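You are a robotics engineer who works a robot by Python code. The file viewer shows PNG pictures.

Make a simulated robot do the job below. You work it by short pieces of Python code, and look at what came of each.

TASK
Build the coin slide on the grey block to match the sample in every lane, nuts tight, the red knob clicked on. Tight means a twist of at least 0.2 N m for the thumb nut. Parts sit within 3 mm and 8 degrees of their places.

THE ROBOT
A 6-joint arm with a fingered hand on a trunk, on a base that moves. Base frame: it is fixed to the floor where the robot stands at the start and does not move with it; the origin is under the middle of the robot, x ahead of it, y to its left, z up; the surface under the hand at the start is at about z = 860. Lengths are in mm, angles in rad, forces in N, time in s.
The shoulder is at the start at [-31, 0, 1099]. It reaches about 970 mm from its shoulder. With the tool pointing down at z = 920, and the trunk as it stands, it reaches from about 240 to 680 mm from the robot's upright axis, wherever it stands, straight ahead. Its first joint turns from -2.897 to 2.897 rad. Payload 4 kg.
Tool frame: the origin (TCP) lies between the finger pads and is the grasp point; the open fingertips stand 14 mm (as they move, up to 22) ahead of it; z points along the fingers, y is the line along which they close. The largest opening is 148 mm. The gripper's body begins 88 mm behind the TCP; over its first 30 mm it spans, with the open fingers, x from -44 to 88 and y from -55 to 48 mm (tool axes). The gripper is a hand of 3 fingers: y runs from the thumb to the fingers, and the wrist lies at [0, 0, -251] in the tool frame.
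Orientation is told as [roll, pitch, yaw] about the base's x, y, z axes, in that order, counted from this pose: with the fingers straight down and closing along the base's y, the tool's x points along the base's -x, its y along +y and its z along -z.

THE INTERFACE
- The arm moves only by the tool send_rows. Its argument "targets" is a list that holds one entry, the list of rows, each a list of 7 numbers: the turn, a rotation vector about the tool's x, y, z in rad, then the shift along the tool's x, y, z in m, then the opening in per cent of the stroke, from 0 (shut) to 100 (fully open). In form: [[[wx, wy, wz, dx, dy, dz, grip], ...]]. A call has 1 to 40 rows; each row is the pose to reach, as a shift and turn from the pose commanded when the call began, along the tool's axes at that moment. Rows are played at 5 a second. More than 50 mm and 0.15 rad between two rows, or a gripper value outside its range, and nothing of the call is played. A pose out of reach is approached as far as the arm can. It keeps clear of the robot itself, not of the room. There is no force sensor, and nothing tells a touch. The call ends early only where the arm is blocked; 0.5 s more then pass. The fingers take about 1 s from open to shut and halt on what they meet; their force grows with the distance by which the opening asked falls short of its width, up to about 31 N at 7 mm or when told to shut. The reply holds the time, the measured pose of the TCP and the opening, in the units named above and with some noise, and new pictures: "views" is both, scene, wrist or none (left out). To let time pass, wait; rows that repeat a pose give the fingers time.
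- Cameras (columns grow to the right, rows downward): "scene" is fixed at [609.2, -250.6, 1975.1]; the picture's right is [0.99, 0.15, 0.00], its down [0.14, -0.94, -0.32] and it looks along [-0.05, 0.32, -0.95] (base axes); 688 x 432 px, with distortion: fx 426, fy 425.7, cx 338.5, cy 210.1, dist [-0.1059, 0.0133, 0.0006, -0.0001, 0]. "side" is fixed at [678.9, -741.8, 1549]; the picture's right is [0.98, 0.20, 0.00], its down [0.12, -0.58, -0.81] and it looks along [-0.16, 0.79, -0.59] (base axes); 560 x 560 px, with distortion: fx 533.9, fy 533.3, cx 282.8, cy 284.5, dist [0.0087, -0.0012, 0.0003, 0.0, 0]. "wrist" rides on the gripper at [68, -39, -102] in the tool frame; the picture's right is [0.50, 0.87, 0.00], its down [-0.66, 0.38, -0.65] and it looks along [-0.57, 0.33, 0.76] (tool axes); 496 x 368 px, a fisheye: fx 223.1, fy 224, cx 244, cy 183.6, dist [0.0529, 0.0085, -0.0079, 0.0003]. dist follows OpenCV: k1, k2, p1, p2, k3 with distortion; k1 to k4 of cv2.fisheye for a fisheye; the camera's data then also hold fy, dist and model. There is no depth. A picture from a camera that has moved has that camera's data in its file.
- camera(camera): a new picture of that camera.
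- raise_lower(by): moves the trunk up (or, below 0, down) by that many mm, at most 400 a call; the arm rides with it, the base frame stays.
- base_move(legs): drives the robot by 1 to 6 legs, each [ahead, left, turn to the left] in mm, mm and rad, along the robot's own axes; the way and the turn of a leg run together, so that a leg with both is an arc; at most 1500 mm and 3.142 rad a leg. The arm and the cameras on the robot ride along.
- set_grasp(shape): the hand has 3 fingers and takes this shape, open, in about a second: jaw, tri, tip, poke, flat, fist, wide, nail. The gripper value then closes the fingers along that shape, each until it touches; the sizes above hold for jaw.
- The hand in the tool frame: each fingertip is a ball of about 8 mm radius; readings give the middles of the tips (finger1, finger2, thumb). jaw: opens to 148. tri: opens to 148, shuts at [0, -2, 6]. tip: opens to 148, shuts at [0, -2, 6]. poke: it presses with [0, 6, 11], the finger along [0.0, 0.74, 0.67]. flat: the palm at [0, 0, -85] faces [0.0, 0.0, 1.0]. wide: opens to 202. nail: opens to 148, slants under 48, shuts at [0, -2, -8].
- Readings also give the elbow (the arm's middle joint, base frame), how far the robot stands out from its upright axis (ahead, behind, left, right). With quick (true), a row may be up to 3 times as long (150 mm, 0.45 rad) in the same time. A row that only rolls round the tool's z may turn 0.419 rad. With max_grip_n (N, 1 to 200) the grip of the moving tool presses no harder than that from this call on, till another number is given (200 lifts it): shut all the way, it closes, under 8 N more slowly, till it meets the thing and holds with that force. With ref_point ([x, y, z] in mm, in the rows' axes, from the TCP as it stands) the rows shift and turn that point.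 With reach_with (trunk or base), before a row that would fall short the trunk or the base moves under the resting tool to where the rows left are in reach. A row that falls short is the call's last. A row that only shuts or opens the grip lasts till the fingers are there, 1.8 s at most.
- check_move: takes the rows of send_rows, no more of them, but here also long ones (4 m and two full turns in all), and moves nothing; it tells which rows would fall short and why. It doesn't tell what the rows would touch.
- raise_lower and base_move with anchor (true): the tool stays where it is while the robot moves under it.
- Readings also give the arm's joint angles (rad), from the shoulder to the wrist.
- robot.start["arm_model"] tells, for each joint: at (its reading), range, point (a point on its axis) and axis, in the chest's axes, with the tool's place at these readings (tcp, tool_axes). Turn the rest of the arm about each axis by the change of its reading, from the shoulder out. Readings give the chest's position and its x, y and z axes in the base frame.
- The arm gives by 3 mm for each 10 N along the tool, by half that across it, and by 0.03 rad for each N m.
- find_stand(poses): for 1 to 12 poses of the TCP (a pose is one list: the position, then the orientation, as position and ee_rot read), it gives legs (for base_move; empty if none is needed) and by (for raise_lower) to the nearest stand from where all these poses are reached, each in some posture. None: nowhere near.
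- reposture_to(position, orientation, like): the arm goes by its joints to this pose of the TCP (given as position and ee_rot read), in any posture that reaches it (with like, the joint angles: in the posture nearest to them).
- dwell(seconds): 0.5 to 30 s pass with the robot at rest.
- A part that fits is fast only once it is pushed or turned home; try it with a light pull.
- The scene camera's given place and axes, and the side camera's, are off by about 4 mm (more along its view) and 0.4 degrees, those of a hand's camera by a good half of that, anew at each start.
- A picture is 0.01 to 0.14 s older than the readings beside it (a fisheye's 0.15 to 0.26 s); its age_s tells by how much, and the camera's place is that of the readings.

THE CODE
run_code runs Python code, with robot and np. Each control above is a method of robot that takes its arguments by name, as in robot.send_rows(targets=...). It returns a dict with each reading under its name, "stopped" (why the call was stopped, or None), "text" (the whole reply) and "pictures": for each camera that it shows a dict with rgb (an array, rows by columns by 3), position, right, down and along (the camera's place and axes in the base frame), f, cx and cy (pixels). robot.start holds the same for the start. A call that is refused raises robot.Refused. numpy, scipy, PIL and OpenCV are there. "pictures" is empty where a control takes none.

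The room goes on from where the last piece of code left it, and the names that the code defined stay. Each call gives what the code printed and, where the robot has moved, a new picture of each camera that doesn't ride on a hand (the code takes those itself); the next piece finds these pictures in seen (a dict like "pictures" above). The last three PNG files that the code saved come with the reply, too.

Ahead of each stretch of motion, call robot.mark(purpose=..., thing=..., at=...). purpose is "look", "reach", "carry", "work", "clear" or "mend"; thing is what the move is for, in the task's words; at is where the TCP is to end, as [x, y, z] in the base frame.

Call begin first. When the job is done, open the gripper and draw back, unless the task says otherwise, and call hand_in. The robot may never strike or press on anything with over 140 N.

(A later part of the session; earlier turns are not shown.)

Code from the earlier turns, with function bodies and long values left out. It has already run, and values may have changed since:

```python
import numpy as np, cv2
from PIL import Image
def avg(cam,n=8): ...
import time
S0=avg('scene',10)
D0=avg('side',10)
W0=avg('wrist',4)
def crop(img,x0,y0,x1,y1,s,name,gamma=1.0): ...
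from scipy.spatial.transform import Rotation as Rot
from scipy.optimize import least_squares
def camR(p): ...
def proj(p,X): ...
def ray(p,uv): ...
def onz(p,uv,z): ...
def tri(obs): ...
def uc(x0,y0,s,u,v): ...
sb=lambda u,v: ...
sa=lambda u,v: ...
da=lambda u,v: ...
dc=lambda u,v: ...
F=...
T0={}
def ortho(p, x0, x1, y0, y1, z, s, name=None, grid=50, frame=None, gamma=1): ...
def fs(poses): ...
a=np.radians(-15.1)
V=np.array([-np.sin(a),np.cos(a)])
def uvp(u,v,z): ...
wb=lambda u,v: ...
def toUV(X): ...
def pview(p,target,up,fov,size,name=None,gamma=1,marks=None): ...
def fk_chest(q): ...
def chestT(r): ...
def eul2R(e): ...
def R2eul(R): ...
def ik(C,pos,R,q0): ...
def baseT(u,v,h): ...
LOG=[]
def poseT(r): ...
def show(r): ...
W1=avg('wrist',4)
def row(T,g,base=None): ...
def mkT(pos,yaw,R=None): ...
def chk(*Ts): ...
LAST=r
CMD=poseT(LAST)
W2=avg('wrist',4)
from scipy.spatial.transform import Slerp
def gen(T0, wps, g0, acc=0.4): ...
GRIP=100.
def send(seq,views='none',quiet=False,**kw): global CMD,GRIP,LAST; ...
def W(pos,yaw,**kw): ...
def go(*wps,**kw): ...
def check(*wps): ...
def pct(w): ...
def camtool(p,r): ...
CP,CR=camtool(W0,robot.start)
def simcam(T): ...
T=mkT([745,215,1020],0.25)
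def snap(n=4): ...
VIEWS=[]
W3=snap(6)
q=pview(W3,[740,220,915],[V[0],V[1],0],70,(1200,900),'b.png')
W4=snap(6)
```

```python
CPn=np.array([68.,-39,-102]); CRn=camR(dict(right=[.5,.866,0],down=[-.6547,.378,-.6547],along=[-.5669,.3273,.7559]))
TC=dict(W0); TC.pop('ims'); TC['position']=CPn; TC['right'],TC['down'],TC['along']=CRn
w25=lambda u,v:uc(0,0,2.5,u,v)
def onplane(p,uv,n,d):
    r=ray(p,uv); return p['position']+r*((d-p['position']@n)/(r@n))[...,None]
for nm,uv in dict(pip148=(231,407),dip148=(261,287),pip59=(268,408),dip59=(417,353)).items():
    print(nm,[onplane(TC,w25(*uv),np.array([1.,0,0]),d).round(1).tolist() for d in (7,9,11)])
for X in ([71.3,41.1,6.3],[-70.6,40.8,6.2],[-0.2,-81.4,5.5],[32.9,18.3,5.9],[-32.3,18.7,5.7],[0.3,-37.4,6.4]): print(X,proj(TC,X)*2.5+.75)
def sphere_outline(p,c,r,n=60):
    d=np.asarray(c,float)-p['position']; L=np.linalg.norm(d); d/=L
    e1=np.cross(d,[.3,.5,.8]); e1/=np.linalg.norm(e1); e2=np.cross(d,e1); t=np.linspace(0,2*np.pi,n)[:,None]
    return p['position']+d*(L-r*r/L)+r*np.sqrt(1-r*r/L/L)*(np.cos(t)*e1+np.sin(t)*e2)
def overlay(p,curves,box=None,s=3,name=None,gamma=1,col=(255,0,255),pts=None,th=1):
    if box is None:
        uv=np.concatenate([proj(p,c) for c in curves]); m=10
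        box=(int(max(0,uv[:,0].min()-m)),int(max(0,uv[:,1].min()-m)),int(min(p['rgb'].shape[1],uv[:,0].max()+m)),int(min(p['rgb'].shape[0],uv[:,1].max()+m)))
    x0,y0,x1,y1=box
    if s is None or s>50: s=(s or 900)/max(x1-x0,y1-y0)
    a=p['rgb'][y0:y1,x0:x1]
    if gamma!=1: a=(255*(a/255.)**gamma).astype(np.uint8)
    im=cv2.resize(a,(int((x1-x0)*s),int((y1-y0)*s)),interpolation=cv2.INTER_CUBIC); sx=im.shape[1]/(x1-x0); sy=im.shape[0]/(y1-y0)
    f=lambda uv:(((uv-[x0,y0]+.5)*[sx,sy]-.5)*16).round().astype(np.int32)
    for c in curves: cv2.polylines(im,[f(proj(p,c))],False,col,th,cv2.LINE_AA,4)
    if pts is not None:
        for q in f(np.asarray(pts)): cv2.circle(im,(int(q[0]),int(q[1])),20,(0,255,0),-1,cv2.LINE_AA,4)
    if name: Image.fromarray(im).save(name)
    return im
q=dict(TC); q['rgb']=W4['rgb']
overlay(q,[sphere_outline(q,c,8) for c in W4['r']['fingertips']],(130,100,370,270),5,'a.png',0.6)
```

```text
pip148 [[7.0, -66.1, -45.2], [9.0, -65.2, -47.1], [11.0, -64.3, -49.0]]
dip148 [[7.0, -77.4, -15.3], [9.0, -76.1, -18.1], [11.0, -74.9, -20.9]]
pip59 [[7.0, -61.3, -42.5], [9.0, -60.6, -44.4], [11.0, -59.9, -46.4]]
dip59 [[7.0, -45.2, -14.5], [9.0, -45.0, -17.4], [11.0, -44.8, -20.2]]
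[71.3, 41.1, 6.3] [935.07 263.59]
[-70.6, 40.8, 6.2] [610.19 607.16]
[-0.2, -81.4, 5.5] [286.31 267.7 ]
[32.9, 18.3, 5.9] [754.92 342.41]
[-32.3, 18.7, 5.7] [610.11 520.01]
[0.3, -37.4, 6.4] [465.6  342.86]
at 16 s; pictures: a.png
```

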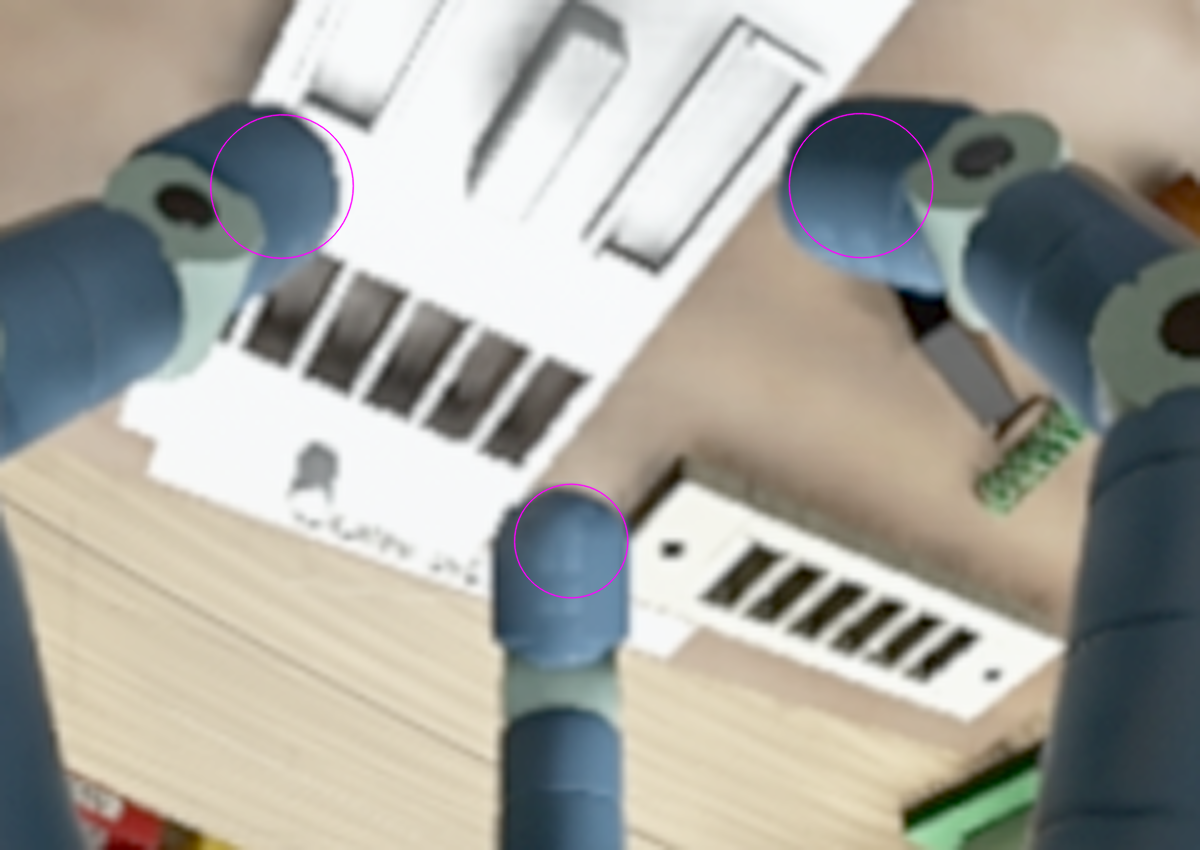

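```python
for p,r in ((W0,robot.start),): p['r']={k:v for k,v in r.items() if k!='pictures'}
for p in (W0,W1,W2,S0,D0): p.pop('ims',None)
PK={'W0':dict(nut1=(454,523),nut2=(431,561),matA=(503,341),matD=(862,516),slideB=(586,486),slideA=(667,523),covh1=(520,396),covh2=(503,493)),
'W1':dict(nut1=(405,437),nut2=(396,491),knob=(604,333),matA=(398,195),matD=(893,356),slideB=(537,358),slideA=(644,393),covh1=(428,253),rackh1=(607,554),rackh2=(706,577),green2=(712,624),green1=(877,494)),
'W2':dict(matA=(186,63),matD=(663,165),knob=(346,157),covh1=(206,105),slideB=(296,196),slideA=(398,219),rackh1=(408,418),rackh2=(515,447),sp2=(555,424),green2=(546,515),green1=(694,346),Snut1=(599,537),Snut2=(688,576),Sknob=(746,436),gplate3=(806,463)),
'W3':dict(Snut1=(417,254),Snut2=(592,472),Sknob=(877,153),rackh2=(326,5),gplate3=(886,335),gplate1=(494,511),blkback=(888,391)),
'W4':dict(nut1=(255,151),nut2=(221,313),covh2=(392,8),slideA=(885,118),rackh1=(661,524),rackh2=(821,587),green2=(778,660),green1=(1105,470),Sknob=(1116,594))}
RAW=dict(W0=W0,W1=W1,W2=W2,W3=W3,W4=W4,S=S0,D=D0)
def adj(p,x):
    # x: shift (mm) and turn (mrad) in the camera's own axes
    q=dict(p); R=camR(p); q['position']=p['position']+R.T@x[:3]; Rn=Rot.from_rotvec(np.asarray(x[3:6])/1000).as_matrix().T@R
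    q['right'],q['down'],q['along']=Rn; return q
obs=[(v,k,w25(*uv)) for v,d in PK.items() for k,uv in d.items()]
names=sorted({k for _,k,_ in obs})
obs+=[('S',k,F[k][0]) for k in names]+[('D',k,F[k][1]) for k in names]
def cams(x):
    return {v:adj(p,x[0:6] if v[0]=='W' else x[6:12] if v=='S' else x[12:18]) for v,p in RAW.items()}
def res(x):
    C=cams(x); X=x[18:].reshape(-1,3)
    e=np.concatenate([proj(C[v],X[names.index(k)])-uv for v,k,uv in obs])/0.4
    return np.r_[e,x[:6]/[2,2,2.5,4,4,4],x[6:12]/[4,4,7,7,7,7],x[12:18]/[4,4,7,7,7,7]]
x0=np.r_[np.zeros(18),np.concatenate([T0[k] for k in names])]
s=least_squares(res,x0,loss='soft_l1'); x=s.x
sd=np.sqrt(np.diag(np.linalg.inv(s.jac.T@s.jac)))
print(x[:18].reshape(3,6)); print(sd[:18].reshape(3,6))
for k,X in zip(names,x[18:].reshape(-1,3)): print(k,X)
e=s.fun[:2*len(obs)].reshape(-1,2)*.4; print(np.sqrt((e**2).mean()),[(o[0],o[1],q.round(1).tolist()) for o,q in zip(obs,e) if abs(q).max()>.9])
XB=x[:18].copy(); PB=dict(zip(names,x[18:].reshape(-1,3)))
```

```text
[[ 1.95 -0.34 -1.45  2.94 -1.15 -1.14]
 [-0.72  3.9  -6.77  2.85  3.03  6.75]
 [-5.01  3.36  2.78 -4.87  6.43  4.7 ]]
[[1.58 1.66 2.1  1.34 1.39 1.34]
 [3.47 4.73 2.94 4.02 3.16 1.78]
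 [3.26 3.37 3.08 3.23 2.94 2.95]]
Sknob [637.47 263.44 905.16]
Snut1 [776.52 167.54 937.54]
Snut2 [806.6  277.75 936.88]
blkback [692.38 384.68 880.88]
covh1 [ 483.2  -256.79  875.25]
covh2 [ 589.76 -225.95  873.82]
gplate1 [927.7  299.71 862.04]
gplate3 [675.44 366.75 863.56]
green1 [589.54 194.17 861.21]
green2 [840.09 123.08 863.03]
knob [ 503.7  -122.02  882.63]
matA [ 451.92 -287.3   864.05]
matD [450.97 110.87 859.98]
nut1 [ 646.88 -254.21  881.04]
nut2 [ 714.77 -258.05  881.47]
rackh1 [739.4  -43.17 874.81]
rackh2 [743.74  68.49 874.89]
slideA [546.38 -75.62 875.48]
slideB [ 543.27 -164.32  875.47]
sp2 [701.64  98.44 877.4 ]
0.41625151306646907 [('W1', 'green2', [-1.1, -0.4]), ('W2', 'slideB', [0.2, -1.3]), ('W3', 'Sknob', [-1.1, 0.2]), ('W3', 'gplate3', [-1.0, -0.0]), ('W3', 'blkback', [-1.1, -0.1]), ('W4', 'rackh1', [1.5, 0.2]), ('W4', 'green2', [1.2, 1.1]), ('W4', 'Sknob', [1.2, 0.0]), ('S', 'blkback', [-0.5, -1.0])]
at 16 s; pictures: none, as the robot has not moved
```

```python
HE=XB[:6].copy()
def cal(p): return adj(p,HE)
Sc=adj(S0,XB[6:12]); Dc=adj(D0,XB[12:18])
ortho(cal(W4),-115,115,-55,55,875.3,5.5,'a.png',10,frame=((653,-123.5),-0.035),gamma=2.0)
for z in (880,884,888):
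    print(z,onz(cal(W3),w25(850,30),z),onz(cal(W2),w25(706,392),z),onz(Sc,uc(350,130,10,145,462),z))
print(tri([(cal(W3),w25(850,30)),(Sc,uc(350,130,10,145,462)),(Dc,dc(122,459))]))
ortho(cal(W3),-130,130,-75,75,884,5,'b.png',10,frame=((738,237),a+np.pi))
```

```text
880 [609.14 226.59 880.  ] [620.25 217.83 880.  ] [614.05 227.22 880.  ]
884 [610.46 225.66 884.  ] [617.98 216.21 884.  ] [614.03 225.46 884.  ]
888 [611.78 224.74 888.  ] [615.7  214.59 888.  ] [614.01 223.7  888.  ]
(array([612.49, 224.08, 888.17]), [[-0.9, -0.1], [-0.5, -0.2], [0.5, -0.0]])
at 16 s; pictures: a.png, b.png
```

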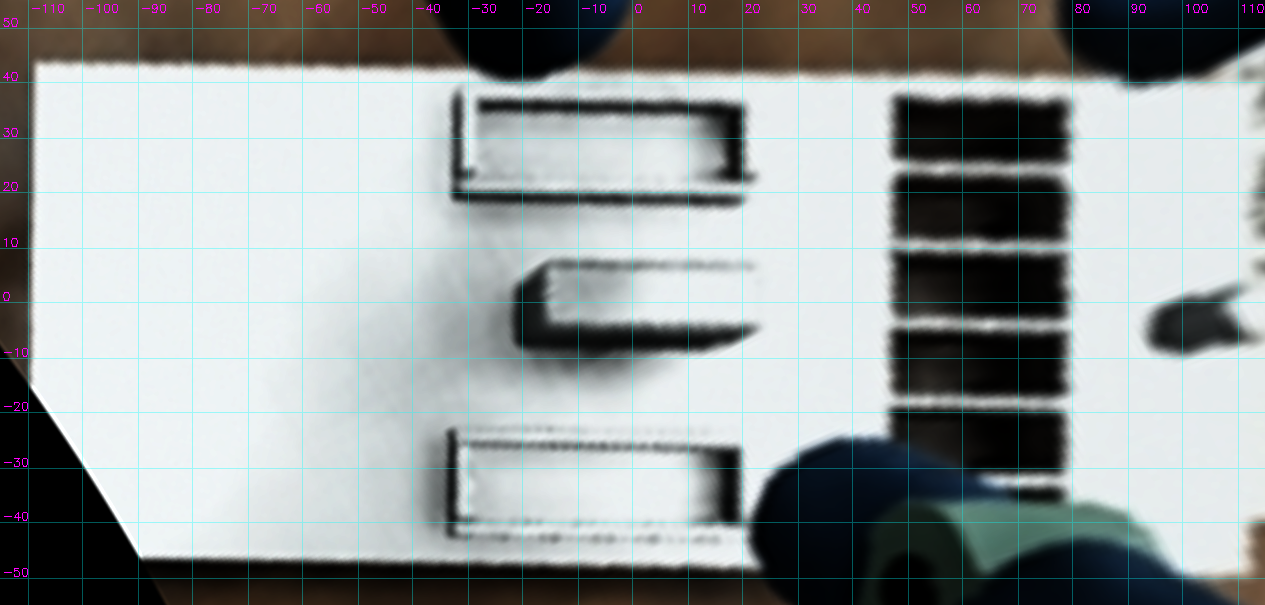

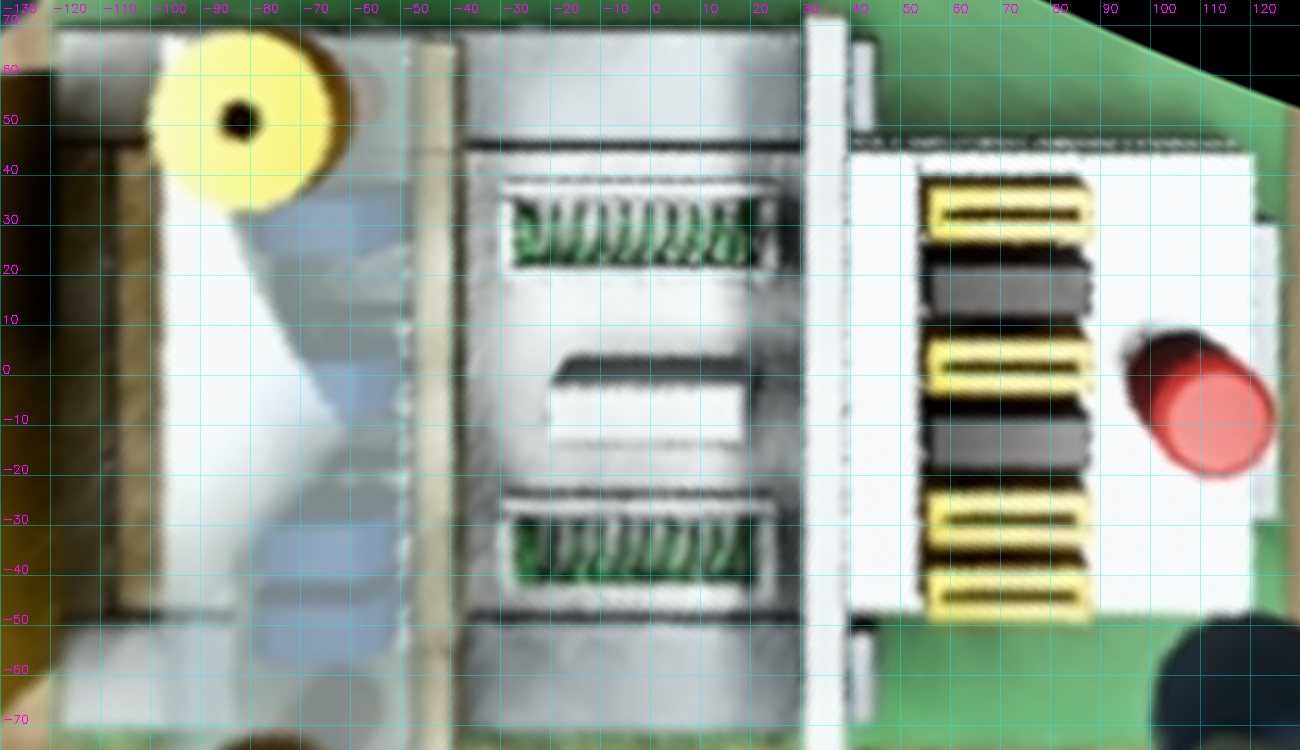

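```python
LIB=r'''
from scipy.ndimage import map_coordinates
def Tz(x,y,z,yaw,rx=0,ry=0):
    T=np.eye(4); T[:3,:3]=Rot.from_euler('xyz',[rx,ry,yaw]).as_matrix(); T[:3,3]=[x,y,z]; return T
def app(T,X): return np.asarray(X,float)@T[:3,:3].T+T[:3,3]
def box(T,x0,x1,y0,y1,z0,z1,use='tvb',n=10): return dict(k='box',T=T,d=(x0,x1,y0,y1,z0,z1),use=use,n=n)
def hole(T,x0,x1,y0,y1,z,n=6): return dict(k='poly',T=T,P=[(x0,y0,z),(x1,y0,z),(x1,y1,z),(x0,y1,z),(x0,y0,z)],n=n)
def line(T,*P,n=10): return dict(k='poly',T=T,P=P,n=n)
def cyl(T,x,y,r,z0,z1,use='tvb',n=28): return dict(k='cyl',T=T,d=(x,y,r,z0,z1),use=use,n=n)
def ring(T,x,y,r,z,n=20): return dict(k='ring',T=T,d=(x,y,r,z),n=n)
def prim_samples(pr,cam,trim=0.08):
    T=pr['T']; c=T[:3,:3].T@(cam-T[:3,3]); n=pr['n']; t=np.linspace(trim,1-trim,n)[:,None]; out=[]
    def seg(A,B,vis=True,m=None):
        A=np.array(A,float); B=np.array(B,float); tt=t if m is None else np.linspace(trim*2,1-trim*2,m)[:,None]
        out.append((A+(B-A)*tt,np.tile((B-A)/(np.linalg.norm(B-A)+1e-9),(len(tt),1)),np.full(len(tt),bool(vis))))
    if pr['k']=='poly':
        for A,B in zip(pr['P'][:-1],pr['P'][1:]): seg(A,B)
    elif pr['k']=='box':
        x0,x1,y0,y1,z0,z1=pr['d']; C=[(x0,y0),(x1,y0),(x1,y1),(x0,y1)]; f=[c[1]<y0,c[0]>x1,c[1]>y1,c[0]<x0]; u=pr['use']
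        for i in range(4):
            A=C[i]; B=C[(i+1)%4]
            if 't' in u or 'T' in u: seg(A+(z1,),B+(z1,),(c[2]>z1 or f[i]) and not('T' in u and f[i]))
            if 'b' in u: seg(A+(z0,),B+(z0,),f[i] or c[2]<z0)
            if 'v' in u: seg(A+(z0,),A+(z1,),f[i]!=f[i-1],max(2,n//2))
    else:
        an=np.linspace(0,2*np.pi,n,endpoint=False); cs=np.stack([np.cos(an),np.sin(an),0*an],1); tg=np.stack([-np.sin(an),np.cos(an),0*an],1)
        if pr['k']=='ring':
            x,y,r,z=pr['d']; out.append((cs*r+[x,y,z],tg,np.ones(n,bool)))
        else:
            x,y,r,z0,z1=pr['d']; u=pr['use']; fr=(cs@(c-[x,y,0]))>r
            if 't' in u: out.append((cs*r+[x,y,z1],tg,np.ones(n,bool)))
            if 'T' in u: out.append((cs*r+[x,y,z1],tg,~fr))
            if 'b' in u: out.append((cs*r+[x,y,z0],tg,fr))
            if 'v' in u:
                D=np.hypot(c[0]-x,c[1]-y); a0=np.arctan2(c[1]-y,c[0]-x); da=np.arccos(min(1,r/max(D,1e-6)))
                for s in (-1,1):
                    q=(x+r*np.cos(a0+s*da),y+r*np.sin(a0+s*da)); seg(q+(z0,),q+(z1,),D>r*1.2,max(3,n//6))
    if not out: return np.zeros((0,3)),np.zeros((0,3)),np.zeros(0,bool)
    return app(T,np.concatenate([o[0] for o in out])),np.concatenate([o[1] for o in out])@T[:3,:3].T,np.concatenate([o[2] for o in out])
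def samples(prs,cam,trim=0.08):
    o=[prim_samples(p,cam,trim) for p in prs]; return [np.concatenate([q[i] for q in o]) for i in range(3)]
def occluded(prs,cam,X,eps=0.25):
    occ=np.zeros(len(X),bool)
    for pr in prs:
        if pr['k']=='box':
            x0,x1,y0,y1,z0,z1=pr['d']; N=np.r_[np.eye(3),-np.eye(3)]; d=np.array([x1,y1,z1,-x0,-y0,-z0])-eps
        elif pr['k']=='cyl':
            x,y,r,z0,z1=pr['d']; an=np.linspace(0,2*np.pi,20,endpoint=False); N=np.r_[np.stack([np.cos(an),np.sin(an),0*an],1),[[0,0,1],[0,0,-1]]]
            d=np.r_[N[:20,:2]@[x,y]+r*.985,z1,-z0]-eps
        else: continue
        T=pr['T']; c=T[:3,:3].T@(cam-T[:3,3]); P=(X-T[:3,3])@T[:3,:3]
        den=(P-c)@N.T; num=d-N@c
        with np.errstate(all='ignore'): tt=num/den
        t0=np.where(den<0,tt,0).max(1); t1=np.where(den>0,tt,1).min(1)
        occ|=np.maximum(t0,0)<np.minimum(t1,1)
    return occ
def finger_pts(tips):
    out=[]
    for tip in tips:
        tip=np.array(tip); r=np.hypot(tip[0],tip[1]); e=np.array([tip[0]/r,tip[1]/r,0]); ez=np.array([0,0,1.])
        dip=np.interp(r,[8,37.4,82],[25,45,76])*e+(tip[2]-np.interp(r,[8,37.4,82],[19,23.4,24]))*ez
        pip=np.interp(r,[8,37.4,82],[50,60.6,65])*e-np.interp(r,[8,37.4,82],[38,44.4,47])*ez
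        base=36*e-95*ez
        for A,B,ra,rb in ((tip,dip,10,11),(dip,pip,11,12.5),(pip,base,12.5,13)):
            for t in np.linspace(0,1,9): out.append(np.r_[A+(B-A)*t,ra+(rb-ra)*t])
    return np.array(out)
def hand_occ(p,X,grow=0.):
    uv=proj(p,X); h,w=p['rgb'].shape[:2]
    bad=(uv[:,0]<5)|(uv[:,0]>w-6)|(uv[:,1]<4)|(uv[:,1]>h-5)
    if p['model']!='fisheye': return bad
    bad|=(uv[:,1]>292)|(np.hypot(uv[:,0]-244,uv[:,1]-183.6)>255)
    tips=p['r']['fingertips'] if 'r' in p else robot.start['fingertips']
    Fp=finger_pts(tips); c=(Fp[:,:3]-CPn)@CRn.T-HE[:3]; L=np.linalg.norm(c,axis=1)
    d=(X-p['position'])@camR(p).T; d/=np.linalg.norm(d,axis=1)[:,None]
    return bad|((d@(c/L[:,None]).T)>np.cos(np.arcsin(np.minimum(1,(Fp[:,3]+grow)/L)))).any(1)
def find_edges(p,X,Tg,R,minG=8,gamma=1):
    uv=proj(p,X); t=proj(p,X+.2*Tg)-uv; t/=np.linalg.norm(t,axis=1)[:,None]+1e-12; n=np.stack([-t[:,1],t[:,0]],1)
    s=np.arange(-R-.75,R+.76,.25); im=p['rgb'].astype(np.float32)
    if gamma!=1: im=255*(im/255)**gamma
    pr=0
    for k in (-1,0,1):
        G=(uv[:,None]+n[:,None]*s[None,:,None]+k*.8*t[:,None]).astype(np.float32)
        pr=pr+cv2.remap(im,G[...,0],G[...,1],cv2.INTER_CUBIC)/3
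    g=np.linalg.norm(pr[:,4:]-pr[:,:-4],axis=2)/1.73; sm=s[2:-2]
    pk=np.zeros_like(g,bool); pk[:,1:-1]=(g[:,1:-1]>=g[:,:-2])&(g[:,1:-1]>g[:,2:])
    sc=np.where(pk,np.sqrt(g)*np.exp(-.5*(sm/(R*.9))**2),0); j=np.clip(sc.argmax(1),1,len(sm)-2); i=np.arange(len(X))
    A,B,C=g[i,j-1],g[i,j],g[i,j+1]; off=sm[j]+.25*np.clip(.5*(A-C)/(A-2*B+C-1e-9),-1,1)
    return uv+n*off[:,None],n,(sc.max(1)>0)&(B>minG),B
def fit(model,P,free,views,Rs=(3,2,1.5,1.2),prior=None,camf=None,minG=8,verbose=True,gamma=1,grow=0,fs=0.3):
    """model(P,name)->prims ; views: dict name->cam ; camf(P,name,cam)->cam ; free: dict key->prior sd"""
    P=dict(P); P0=dict(P) if prior is None else {**P,**prior}; keys=list(free); sd=np.array([free[k] for k in keys],float)
    cf=camf or (lambda P,n,c:c)
    for R in Rs:
        M={}
        for nm,c0 in views.items():
            c=cf(P,nm,c0); prs=model(P,nm); X,Tg,vis=samples(prs,c['position'])
            vis&=~occluded(prs,c['position'],X)&~hand_occ(c,X,grow); idx=np.where(vis)[0]
            if len(idx)==0: continue
            uv,n,ok,G=find_edges(c,X[idx],Tg[idx],R,minG,gamma); M[nm]=(idx[ok],uv[ok],n[ok],np.minimum(1,np.sqrt(G[ok]/30)))
        def resid(x):
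            Q=dict(P); Q.update(zip(keys,x*sd+np.array([P0[k] for k in keys]))); out=[]
            for nm,(idx,uv,n,w) in M.items():
                c=cf(Q,nm,views[nm]); X=samples(model(Q,nm),c['position'])[0][idx]
                out.append(((proj(c,X)-uv)*n).sum(1)*w)
            return np.concatenate(out)
        x=np.array([(P[k]-P0[k]) for k in keys])/sd
        e0=resid(x); J=np.stack([(resid(x+np.eye(len(x))[i]*1e-3)-e0)/1e-3 for i in range(len(x))],1)
        dx=np.zeros(len(x))
        for it in range(15):
            e=e0+J@dx; w=1/(1+(e/(fs*max(1,R/1.5)))**2)/0.5**2; H=J.T@(J*w[:,None])+np.eye(len(x))
            dx=dx-np.linalg.solve(H,J.T@(w*e)+x+dx)
        x=x+dx; P.update(zip(keys,x*sd+np.array([P0[k] for k in keys])))
    e=e0+J@dx; S=np.sqrt(np.diag(np.linalg.inv(H)))*sd
    if verbose:
        print(' '.join('%s=%.*f(%.*f)'%(k,4 if s0<.5 else 2,P[k],4 if s0<.5 else 2,s) for k,s,s0 in zip(keys,S,sd)))
        i=0; o=[]
        for nm,m in M.items(): o.append('%s:%d/%.2f'%(nm,len(m[0]),1.48*np.median(abs(e[i:i+len(m[0])])) if len(m[0]) else 0)); i+=len(m[0])
        print('  ',' '.join(o))
    return P
def draw(p,prs,box=None,s=900,name=None,gamma=1,hand=False,margin=10):
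    dense=[dict(q,n=q['n']*4) for q in prs]; X,Tg,vis=samples(dense,p['position'],0.0); vis&=~occluded(prs,p['position'],X)
    if hand: vis&=~hand_occ(p,X)
    uv=proj(p,X[vis]); h,w=p['rgb'].shape[:2]; uv=uv[(uv[:,0]>0)&(uv[:,0]<w)&(uv[:,1]>0)&(uv[:,1]<h)]
    if box is None: box=(int(max(0,uv[:,0].min()-margin)),int(max(0,uv[:,1].min()-margin)),int(min(w,uv[:,0].max()+margin)),int(min(h,uv[:,1].max()+margin)))
    x0,y0,x1,y1=box; im=overlay(p,[],box,s,None,gamma); sx=im.shape[1]/(x1-x0); sy=im.shape[0]/(y1-y0)
    for q in (((uv-[x0,y0]+.5)*[sx,sy]-.5)*16).round().astype(int): cv2.circle(im,(int(q[0]),int(q[1])),12,(255,0,255),-1,cv2.LINE_AA,4)
    if name: Image.fromarray(im).save(name)
    return im
def side_by_side(ims,name):
    H=max(i.shape[0] for i in ims); Image.fromarray(np.concatenate([np.pad(i,((0,H-i.shape[0]),(0,4),(0,0))) for i in ims],1)).save(name)
'''
exec(LIB)
I4=np.eye(4)
def slide_prims(T,P,pockets=True,outer='t'):
    # origin: centre of the top face
    L=P['sL']/2; w=P['sW']/2
    o=[box(T,-L,L,-w,w,-P['sH'],0,outer,24),box(T,P['fx']-18,P['fx']+18,-5,5,0,P['fH'],'',6),cyl(T,P['kx'],0,4,0,12,'')]
    if pockets: o+=[hole(T,P['px']-P['pL']/2,P['px']+P['pL']/2,(i-2.5)*P['pp']-P['pW']/2,(i-2.5)*P['pp']+P['pW']/2,0,4) for i in range(6)]
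    return o
def rack_prims(T,P,outer='t'):
    o=[box(T,-P['rW']/2,P['rW']/2,-P['rL']/2,P['rL']/2,-P['rH'],0,outer,14)]
    o+=[ring(T,0,s*P['stud']/2,P['rr'],0,12) for s in (-1,1)]
    o+=[hole(T,P['qx']-P['qL']/2,P['qx']+P['qL']/2,(i-2.5)*P['pp']-P['qW']/2,(i-2.5)*P['pp']+P['qW']/2,0,3) for i in range(6)]
    return o
G=dict(sx=653.,sy=-126.,sz=875.3,sa=-0.043,sL=220,sW=90,sH=11,fx=-4,fH=16,kx=98,px=62.5,pL=32,pW=12,pp=14,
 rx=741.6,ry=12.7,rz=874.9,ra=-0.039,rW=38,rL=136,rH=10,stud=112.,rr=3.3,qx=0,qL=24,qW=11,
 mx=620.5,my=-88,mz=864,ma=0,mL=338,mW=398,n1x=646.9,n1y=-254.2,n2x=714.8,n2y=-258,nz=881,nr=14,
 gx=736,gy=237,gz=863,ga=a,gL=260,gW=165,Sn1x=776.5,Sn1y=167.5,Sn2x=806.6,Sn2y=277.7,Snz=937,bx=823,by=412,ba=a)
def scene0(P,nm):
    o=slide_prims(Tz(P['sx'],P['sy'],P['sz'],P['sa']),P,pockets=nm in('W4','W2','W1','D'))
    o+=rack_prims(Tz(P['rx'],P['ry'],P['rz'],P['ra']),P)
    o+=[cyl(I4,P[k+'x'],P[k+'y'],P['nr'],P['nz']-8,P['nz'],'t') for k in('n1','n2')]+[ring(I4,P[k+'x'],P[k+'y'],2.8,P['nz'],10) for k in('n1','n2')]
    o+=[cyl(I4,P[k+'x'],P[k+'y'],P['nr'],P['Snz']-8,P['Snz'],'t') for k in('Sn1','Sn2')]+[ring(I4,P[k+'x'],P[k+'y'],2.8,P['Snz'],10) for k in('Sn1','Sn2')]
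    o+=[box(Tz(P['mx'],P['my'],P['mz'],P['ma']),-P['mL']/2,P['mL']/2,-P['mW']/2,P['mW']/2,-3,0,'T',30)]
    return o
side_by_side([draw(cal(W4),scene0(G,'W4'),(60,0,400,270),2.4,hand=True),draw(cal(W2),scene0(G,'W2'),(60,15,300,250),2.6,hand=True)],'a.png')
```

```text
at 16 s; pictures: a.png
```

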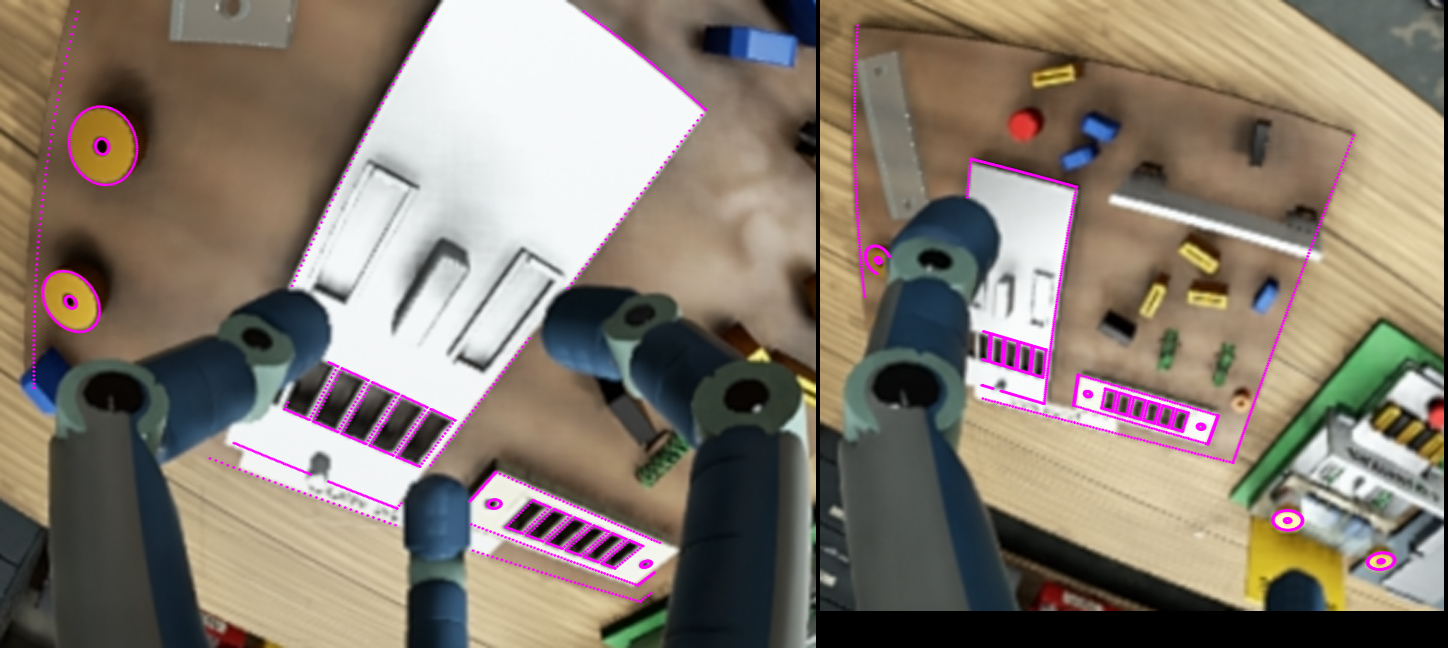

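```python
for i in range(6): G['he%d'%i]=XB[i]; G['S%d'%i]=XB[6+i]; G['D%d'%i]=XB[12+i]
def camf(P,nm,c):
    k='he' if nm[0]=='W' else nm
    return adj(c,np.array([P[k+str(i)] for i in range(6)]))
G['mW']=402; G['my']=-90
free={k:5 for k in 'sx sy sz sL sW px pL pW rx ry rz rW rL stud rr qx qL qW mx my mz mL mW n1x n1y n2x n2y nz nr Sn1x Sn1y Sn2x Sn2y Snz'.split()}
free.update(sa=.05,ra=.05,ma=.05,pp=.5)
pri={}
for i in range(6):
    free['he%d'%i]=[2,2,2.5,4,4,4][i]; free['S%d'%i]=free['D%d'%i]=[4,4,7,7,7,7][i]; pri['he%d'%i]=pri['S%d'%i]=pri['D%d'%i]=0
G=fit(scene0,G,free,RAW,Rs=(2.5,1.5,1.2),prior=pri,camf=camf)
HE=np.array([G['he%d'%i] for i in range(6)]); Sc=camf(G,'S',S0); Dc=camf(G,'D',D0)
BF=((823,412),a)
i1=ortho(cal(W3),-150,150,-95,95,884,3.6,None,20,frame=BF); i2=ortho(Sc,-150,150,-95,95,884,3.6,None,20,frame=BF)
Image.fromarray(np.concatenate([i1,i2],0)).save('a.png')
```

```text
sx=654.71(0.54) sy=-126.17(0.56) sz=875.50(1.48) sL=220.93(0.21) sW=90.02(0.14) px=60.80(0.13) pL=30.74(0.17) pW=9.68(0.20) rx=743.08(0.55) ry=11.88(0.56) rz=872.84(1.47) rW=40.96(0.24) rL=133.48(0.23) stud=112.60(0.35) rr=2.86(0.13) qx=0.06(0.15) qL=24.56(0.22) qW=8.98(0.22) mx=620.25(0.56) my=-90.34(0.58) mz=863.41(1.50) mL=339.21(0.46) mW=401.58(0.43) n1x=647.83(0.56) n1y=-254.91(0.58) n2x=715.73(0.57) n2y=-259.27(0.59) nz=879.25(1.48) nr=13.57(0.06) Sn1x=778.34(0.58) Sn1y=167.57(0.57) Sn2x=809.70(0.63) Sn2y=275.78(0.62) Snz=934.91(1.49) sa=-0.0502(0.0010) ra=-0.0380(0.0021) ma=-0.0129(0.0013) pp=14.04(0.04) he0=2.36(0.55) S0=-1.86(3.00) D0=-6.12(1.42) he1=0.21(1.04) S1=-0.17(3.03) D1=0.68(1.71) he2=-0.24(1.18) S2=-7.01(1.67) D2=-1.92(1.33) he3=5.82(0.32) S3=-1.87(2.63) D3=-7.63(1.40) he4=-4.32(0.39) S4=5.68(2.63) D4=9.04(1.30) he5=1.47(0.40) S5=12.21(1.01) D5=10.60(1.27)
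   W0:293/0.45 W1:518/0.35 W2:451/0.31 W3:69/0.50 W4:388/0.34 S:501/0.20 D:569/0.22
at 16 s; pictures: a.png
```

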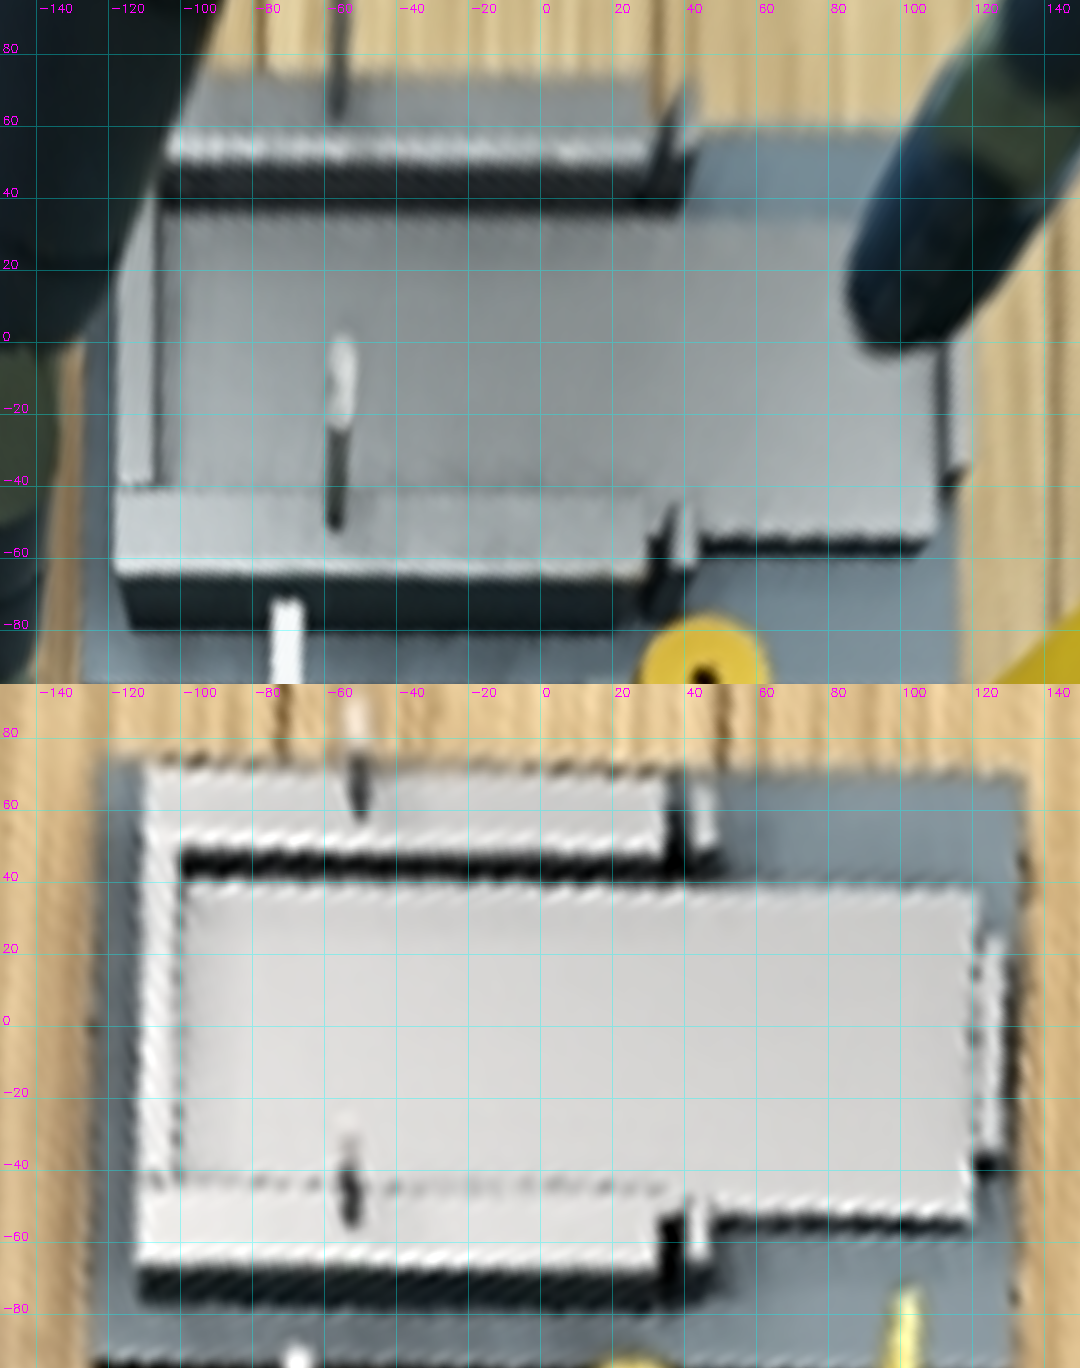

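```python
def block_prims(T,P,plate=True,studs=True):
    # origin: on the axis at the studs, z=0 is the rails' top
    zb=P['bzb']; zf=P['bzf']; xb=P['bxb']; xr=P['bxr']; wi=P['bwi']; wo=P['bwo']
    o=[box(T,xb,xr,wi,wo,zb,0,'tv',16),box(T,xb,xr,-wo,-wi,zb,0,'tv',16),
       box(T,xb,P['bxi'],-wi-1,wi+1,zb,0,'',8),line(T,(xb,-wi,0),(xb,wi,0)),line(T,(P['bxi'],-wi,0),(P['bxi'],wi,0)),
       box(T,P['bxp'],P['bxp']+P['bpt'],wi,wo,zb,0,'t',4),box(T,P['bxp'],P['bxp']+P['bpt'],-wo,-wi,zb,0,'t',4),
       box(T,xb+1,P['bxf'],-wi,wi,zb,zf,''),line(T,(P['bxp']+8,-wi,zf),(P['bxf'],-wi,zf),(P['bxf'],-32,zf),n=8),line(T,(P['bxp']+8,wi,zf),(P['bxf'],wi,zf),(P['bxf'],32,zf),n=8),
       line(T,(P['bxi'],wi-.3,zf),(xr,wi-.3,zf),n=14),line(T,(P['bxi'],-wi+.3,zf),(xr,-wi+.3,zf),n=14),
       box(T,P['bxf'],P['bxf']+P['blt'],-P['blw'],P['blw'],zb,P['bzl'],'t',6)]
    if studs: o+=[cyl(T,0,s*P['stud']/2,2.6,0,P['bzs'],'v',36) for s in(-1,1)]
    if plate: o+=[box(T,P['bpx0'],P['bpx1'],-P['bpw'],P['bpw'],zb-6,zb,'T',20)]
    return o
def sample_prims(T,P):
    o=[q for q in block_prims(T,P,studs=False)]
    Ts=T@Tz(P['Ssx'],0,P['bzf']+P['sH'],0)
    o+=slide_prims(Ts,P,pockets=False,outer='t')
    o+=[box(Ts,P['px']-P['iL']/2,P['px']+P['iL']/2,(i-2.5)*P['pp']-P['iW']/2,(i-2.5)*P['pp']+P['iW']/2,-P['sH'],P['iH']-P['sH'],'t' if i in(0,1,3,5) else '',5) for i in range(6)]
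    o+=[cyl(Ts,P['kx'],0,P['kr'],0,P['kH'],'t')]
    o+=[box(T,P['Sfx']-P['fT']/2,P['Sfx']+P['fT']/2,-P['fW']/2,P['fW']/2,P['bzb'],P['Sfz'],'t',12)]
    o+=[box(T,-P['rW']/2,P['rW']/2,-P['rL']/2,P['rL']/2,0,P['rH'],''),box(T,-16,16,-68,68,P['rH'],P['Scz'],'')]
    o+=[cyl(T,0,s*P['stud']/2,P['nr'],P['Snz2']-8,P['Snz2'],'t') for s in(-1,1)]+[ring(T,0,s*P['stud']/2,2.8,P['Snz2'],10) for s in(-1,1)]
    o+=[box(T,P['bxb']-9,P['bxb']-3,-60,60,-20,105,'')]
    return o
c,sn=np.cos(a),np.sin(a)
G.update(bx=823-54*c-1*sn*-1,by=412-54*sn,bz=885.5,ba=a-.008,bzb=-22,bzf=-11,bxb=-60,bxi=-50,bxr=87,bwi=46,bwo=68,bxp=96,bpt=5,bxf=172,blt=6,blw=30,bzl=-3,bzs=44,bpx0=-75,bpx1=186,bpw=82,
 Sx=794.,Sy=221.7,Sa=a+np.pi-.015,Ssx=62,iL=30,iW=10,iH=22,kr=10,kH=20,Sfx=91,fT=6,fW=137,Sfz=55,Scz=28,Snz2=49)
def scene1(P,nm):
    return block_prims(Tz(P['bx'],P['by'],P['bz'],P['ba']),P)+sample_prims(Tz(P['Sx'],P['Sy'],P['bz'],P['Sa']),P)
side_by_side([draw(cal(W3),scene1(G,'W3'),(110,0,390,270),3,hand=True),draw(Sc,scene1(G,'S'),(345,85,500,230),4.6)],'a.png')
```

```text
at 16 s; pictures: a.png
```

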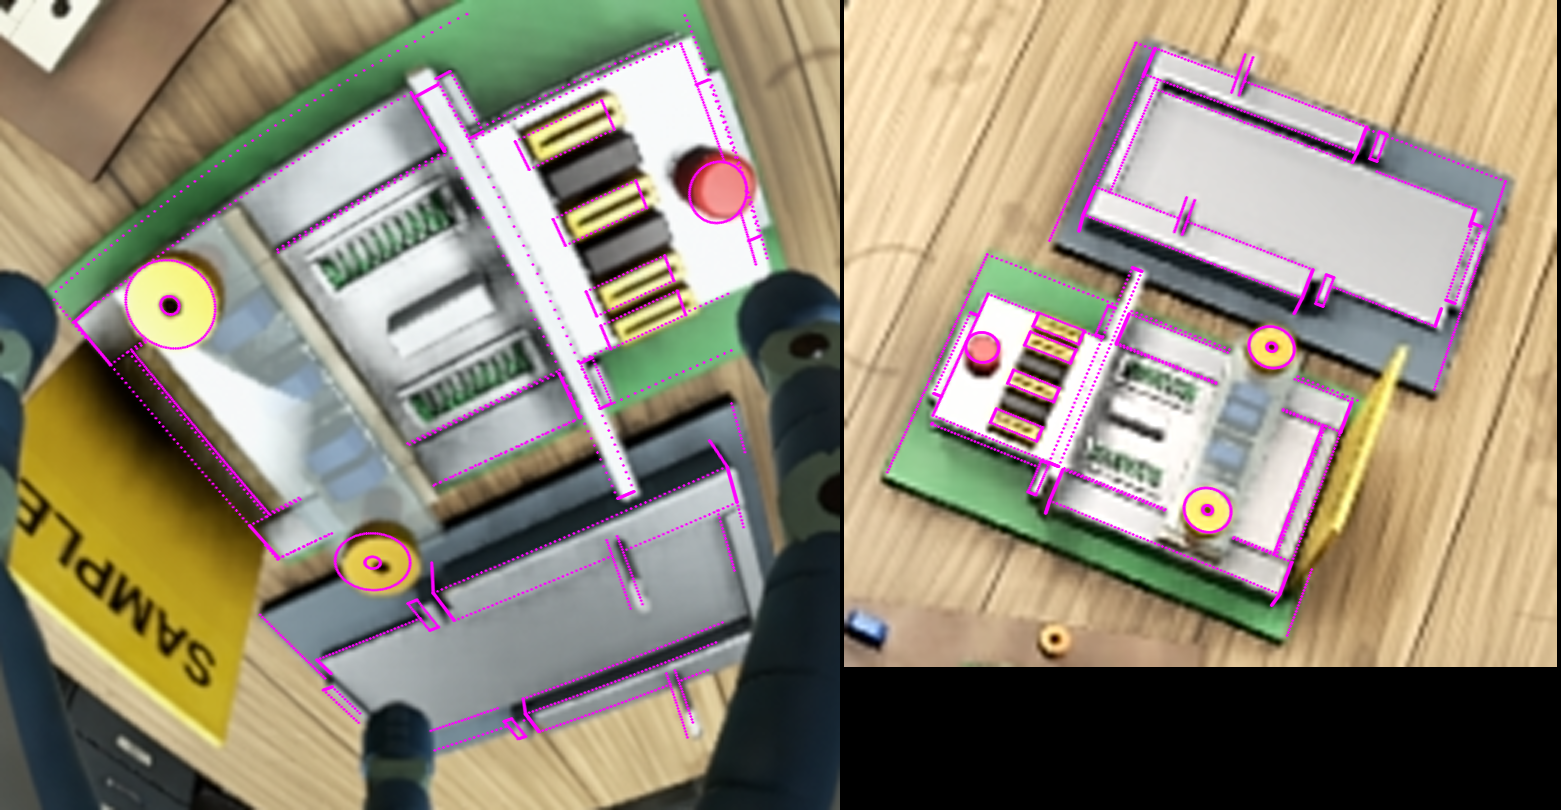

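```python
r=robot.dwell(seconds=0.5); LAST=r; print(r['position'],r['ee_rot'],r['joint angles'],r['chest position'],r['fingertips']); print(W4['r']['position'],W4['r']['ee_rot'],W4['r']['joint angles'],W4['r']['chest position'])
W4b=snap(6)
print(W4['position'],W4b['position'],Rot.from_matrix(camR(W4b)@camR(W4).T).as_rotvec()*1000,W4['age_s'],W4b['age_s'])
g1=cv2.cvtColor(W4['rgb'],cv2.COLOR_RGB2GRAY); g2=cv2.cvtColor(W4b['rgb'],cv2.COLOR_RGB2GRAY)
pts=np.array([w25(255,151),w25(221,313),w25(885,118),w25(661,524),w25(620,255),w25(540,440),w25(417,353)],np.float32)
q,st,er=cv2.calcOpticalFlowPyrLK(g1,g2,pts,None,winSize=(15,15),maxLevel=1); print(q-pts)
for p in (W0,W3,W4,W4b):
    Tf=chestT(p['r'])@fk_chest(p['r']['joint angles']); Tm=poseT(p['r']); Rc=camR(p).T@CRn; pc=p['position']-Rc@CPn
    print('meas',Tm[:3,3],'fk',Tf[:3,3],'fromcam',pc,'rot m/fk/cam',R2eul(Tm[:3,:3])*1000,R2eul(Tf[:3,:3])*1000,R2eul(Rc)*1000)
```

```text
[646.4, -123.9, 955.9] [0.005, 0.002, -0.036] [0.682, 1.061, 0.0, 0.817, 0.051, 1.21, -2.431] [175.7, 413.0, 1167.8] [[32.9, 18.3, 5.9], [-32.3, 18.7, 5.7], [0.3, -37.4, 6.4]]
[646.1, -124.2, 955.4] [0.007, 0.004, -0.036] [0.682, 1.065, 0.0, 0.812, 0.051, 1.213, -2.433] [175.7, 412.8, 1167.8]
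[ 577.5 -161.4 1057.7] [ 577.5 -159.2 1058.5] [-1.68  0.85  1.53] 0.215 0.19
[[ 1.88  3.45]
 [ 2.44  3.35]
 [ 1.88  2.29]
 [ 2.64  1.3 ]
 [ 2.56  2.46]
 [ 2.69  2.08]
 [-0.27  0.11]]
meas [ 305.4 -278.4 1134. ] fk [ 305.72 -278.48 1133.77] fromcam [ 306.67 -278.69 1133.02] rot m/fk/cam [ 0. -1.  1.] [ 0.28  0.47 -1.68] [-0.56 -0.57  2.38]
meas [ 744.2  225.3 1013.3] fk [ 742.12  226.65 1013.34] fromcam [ 744.91  225.71 1013.95] rot m/fk/cam [  1.   3. 249.] [  1.98   6.77 249.1 ] [ -0.12   6.61 251.36]
meas [ 646.1 -124.2  955.4] fk [ 645.62 -122.63  954.77] fromcam [ 646.65 -124.53  955.68] rot m/fk/cam [  7.   4. -36.] [  5.26   3.69 -35.77] [  4.14   2.69 -37.35]
meas [ 646.4 -123.9  955.9] fk [ 645.58 -122.36  955.93] fromcam [ 646.56 -122.52  956.35] rot m/fk/cam [  5.   2. -36.] [  3.52   2.42 -37.82] [  1.88   3.32 -36.74]
at 17 s; pictures: scene, side
```

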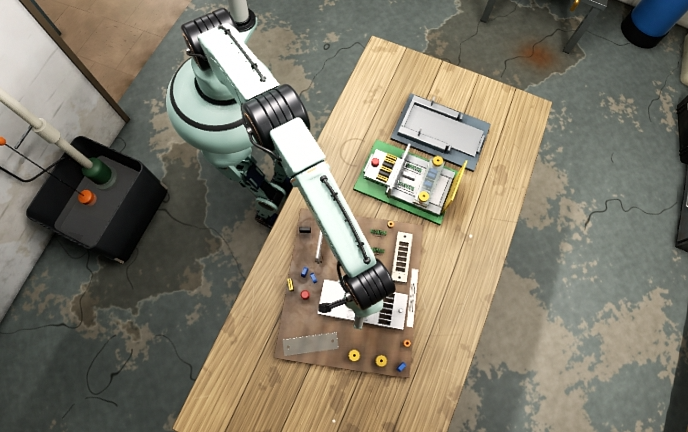

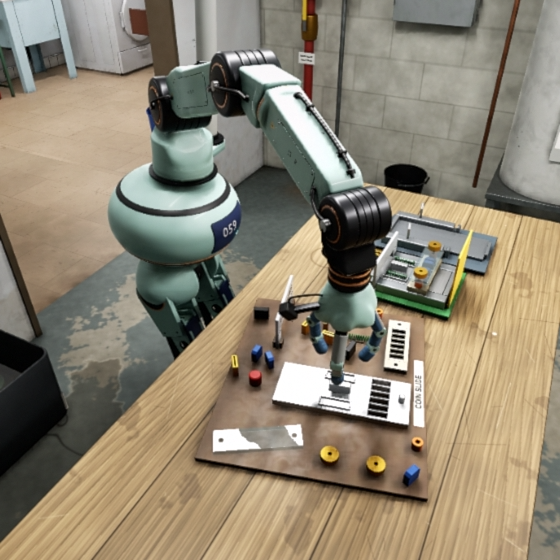

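```python
def fuse(p):
    # average the TCP reading and the camera's own reading; returns view with nominal mount
    if 'r' not in p: return p
    Tm=poseT(p['r']); Rc=camR(p).T@CRn
    R=Rot.from_matrix([Tm[:3,:3],Rc]).mean().as_matrix(); pos=.6*Tm[:3,3]+.4*(p['position']-R@CPn)
    q=dict(p); T=np.eye(4); T[:3,:3]=R; T[:3,3]=pos; q['T']=T; q['position']=pos+R@CPn; q['right'],q['down'],q['along']=CRn@R.T; return q
def shifted(p,d):
    # world shift (mm) and turn (mrad) about the TCP
    q=dict(p); R=Rot.from_rotvec(np.asarray(d[3:6])/1000).as_matrix(); c=p['T'][:3,3] if 'T' in p else p['position']
    q['position']=c+d[:3]+R@(p['position']-c); q['right'],q['down'],q['along']=camR(p)@R.T
    if 'T' in p: T=np.eye(4); T[:3,:3]=R@p['T'][:3,:3]; T[:3,3]=c+d[:3]; q['T']=T
    return q
RAW=dict(W0=fuse(W0),W1=W1,W2=W2,W3=fuse(W3),W4=fuse(W4b),S=S0,D=D0)
def camf(P,nm,c):
    if nm[0]=='W':
        if nm+'_0' in P: c=shifted(c,np.array([P[nm+'_%d'%i] for i in range(6)]))
        return adj(c,np.array([P['he%d'%i] for i in range(6)]))
    return adj(c,np.array([P[nm+str(i)] for i in range(6)]))
def viewfree(P,nm,st,sr):
    f={}
    for i in range(6): P.setdefault(nm+'_%d'%i,0.); f[nm+'_%d'%i]=st if i<3 else sr; pri[nm+'_%d'%i]=0.
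    return f
VF={}
for nm,st,sr in (('W0',.5,1),('W1',2,3),('W2',2,3),('W3',3,5),('W4',.5,1)): VF[nm]=viewfree(G,nm,st,sr)
# first bring W3 and W4 onto the models
G=fit(scene1,G,VF['W3'],{'W3':RAW['W3']},Rs=(4,3,2),prior=pri,camf=camf)
G=fit(scene0,G,{k:3 for k in VF['W4']},{'W4':RAW['W4']},Rs=(5,3,2),prior=pri,camf=camf)
def sceneA(P,nm):
    o=[q for q in scene0(P,nm)]; del o[-5:-1]
    return o+(scene1(P,nm) if nm in('W2','W3','S','D') else [])
fr={k:v for k,v in free.items() if not k.startswith('Sn')}
for v in VF.values(): fr.update(v)
fr.update({k:3 for k in 'bx by bz bzb bzf bxb bxi bxr bwi bwo bxp bxf blw bzl bpx0 bpx1 bpw Sx Sy Ssx iL iW iH kr kH kx Sfx fW Sfz Snz2'.split()}); fr.update(ba=.03,Sa=.03,bpt=1,blt=1,fT=1)
t=time.time()
G=fit(sceneA,G,fr,RAW,Rs=(2.5,2,1.5,1.2),prior=pri,camf=camf); print(time.time()-t)
HE=np.array([G['he%d'%i] for i in range(6)]); Sc=camf(G,'S',S0); Dc=camf(G,'D',D0)
side_by_side([draw(camf(G,'W3',RAW['W3']),scene1(G,'W3'),(110,0,390,270),3,hand=True),draw(Dc,scene1(G,'D'),(320,190,505,325),4)],'a.png')
```

```text
W3_0=0.60(0.13) W3_1=0.40(0.11) W3_2=-2.54(0.13) W3_3=-2.34(0.80) W3_4=-10.99(1.00) W3_5=-5.94(0.45)
   W3:742/0.52
W4_0=-0.81(0.13) W4_1=-3.93(0.11) W4_2=-1.06(0.10) W4_3=-0.02(0.71) W4_4=0.45(1.13) W4_5=-6.66(0.54)
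   W4:393/0.26
sx=656.36(1.16) sy=-124.91(1.17) sz=875.76(1.40) sL=220.72(0.40) sW=89.83(0.19) px=60.50(0.14) pL=30.58(0.17) pW=9.88(0.19) rx=742.68(1.18) ry=13.20(1.17) rz=874.59(1.41) rW=41.09(0.22) rL=132.96(0.32) stud=112.56(0.26) rr=2.93(0.12) qx=0.05(0.13) qL=24.56(0.20) qW=8.98(0.22) mx=621.28(1.17) my=-89.06(1.19) mz=864.06(1.43) mL=339.07(0.70) mW=400.61(0.78) n1x=651.04(1.19) n1y=-253.46(1.23) n2x=718.97(1.21) n2y=-256.97(1.23) nz=878.70(1.41) nr=13.52(0.05) sa=-0.0410(0.0019) ra=-0.0291(0.0025) ma=-0.0029(0.0020) pp=14.02(0.04) he0=-0.99(1.22) S0=2.29(2.11) D0=1.40(1.77) he1=-1.17(1.25) S1=-3.00(2.03) D1=3.92(1.51) he2=0.20(1.41) S2=-3.94(2.23) D2=-2.04(2.07) he3=2.23(1.08) S3=-4.65(1.60) D3=-4.44(0.97) he4=1.32(1.27) S4=1.53(1.73) D4=0.79(1.53) he5=1.09(1.52) S5=2.66(1.71) D5=1.45(1.32) W0_0=0.07(0.45) W0_1=0.24(0.45) W0_2=0.09(0.45) W0_3=0.74(0.85) W0_4=0.38(0.87) W0_5=0.11(0.87) W1_0=0.41(0.73) W1_1=0.97(0.94) W1_2=0.95(0.84) W1_3=1.01(1.48) W1_4=-0.51(1.63) W1_5=0.33(1.40) W2_0=-0.80(0.73) W2_1=1.28(0.83) W2_2=0.40(0.75) W2_3=-1.36(1.24) W2_4=-0.95(1.43) W2_5=0.61(1.12) W3_0=-1.06(0.89) W3_1=1.08(0.91) W3_2=-0.65(0.55) W3_3=-2.41(1.34) W3_4=-3.06(1.49) W3_5=-2.97(1.17) W4_0=-0.03(0.43) W4_1=-0.48(0.43) W4_2=-0.21(0.42) W4_3=-0.48(0.82) W4_4=0.06(0.88) W4_5=-0.03(0.83) bx=768.69(1.45) by=426.21(1.43) bz=887.07(1.43) bzb=-19.97(0.33) bzf=-10.86(0.16) bxb=-59.46(0.16) bxi=-49.63(0.23) bxr=85.10(0.18) bwi=44.92(0.12) bwo=68.25(0.16) bxp=92.68(0.25) bxf=173.47(0.35) blw=29.74(0.16) bzl=-7.12(0.26) bpx0=-74.39(0.31) bpx1=186.87(0.41) bpw=84.81(0.23) Sx=791.03(1.28) Sy=221.42(1.25) Ssx=61.56(0.17) iL=32.06(0.19) iW=9.96(0.17) iH=22.98(0.22) kr=10.77(0.11) kH=18.80(0.30) kx=96.46(0.25) Sfx=88.33(0.21) fW=136.49(0.45) Sfz=56.08(0.28) Snz2=51.28(0.20) ba=-0.2727(0.0021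) Sa=2.8709(0.0019) bpt=5.48(0.25) blt=6.39(0.26) fT=6.19(0.21)
   W0:267/0.32 W1:473/0.25 W2:1073/0.28 W3:753/0.22 W4:385/0.20 S:1335/0.25 D:1210/0.26
44.69443488121033
at 17 s; pictures: a.png
```

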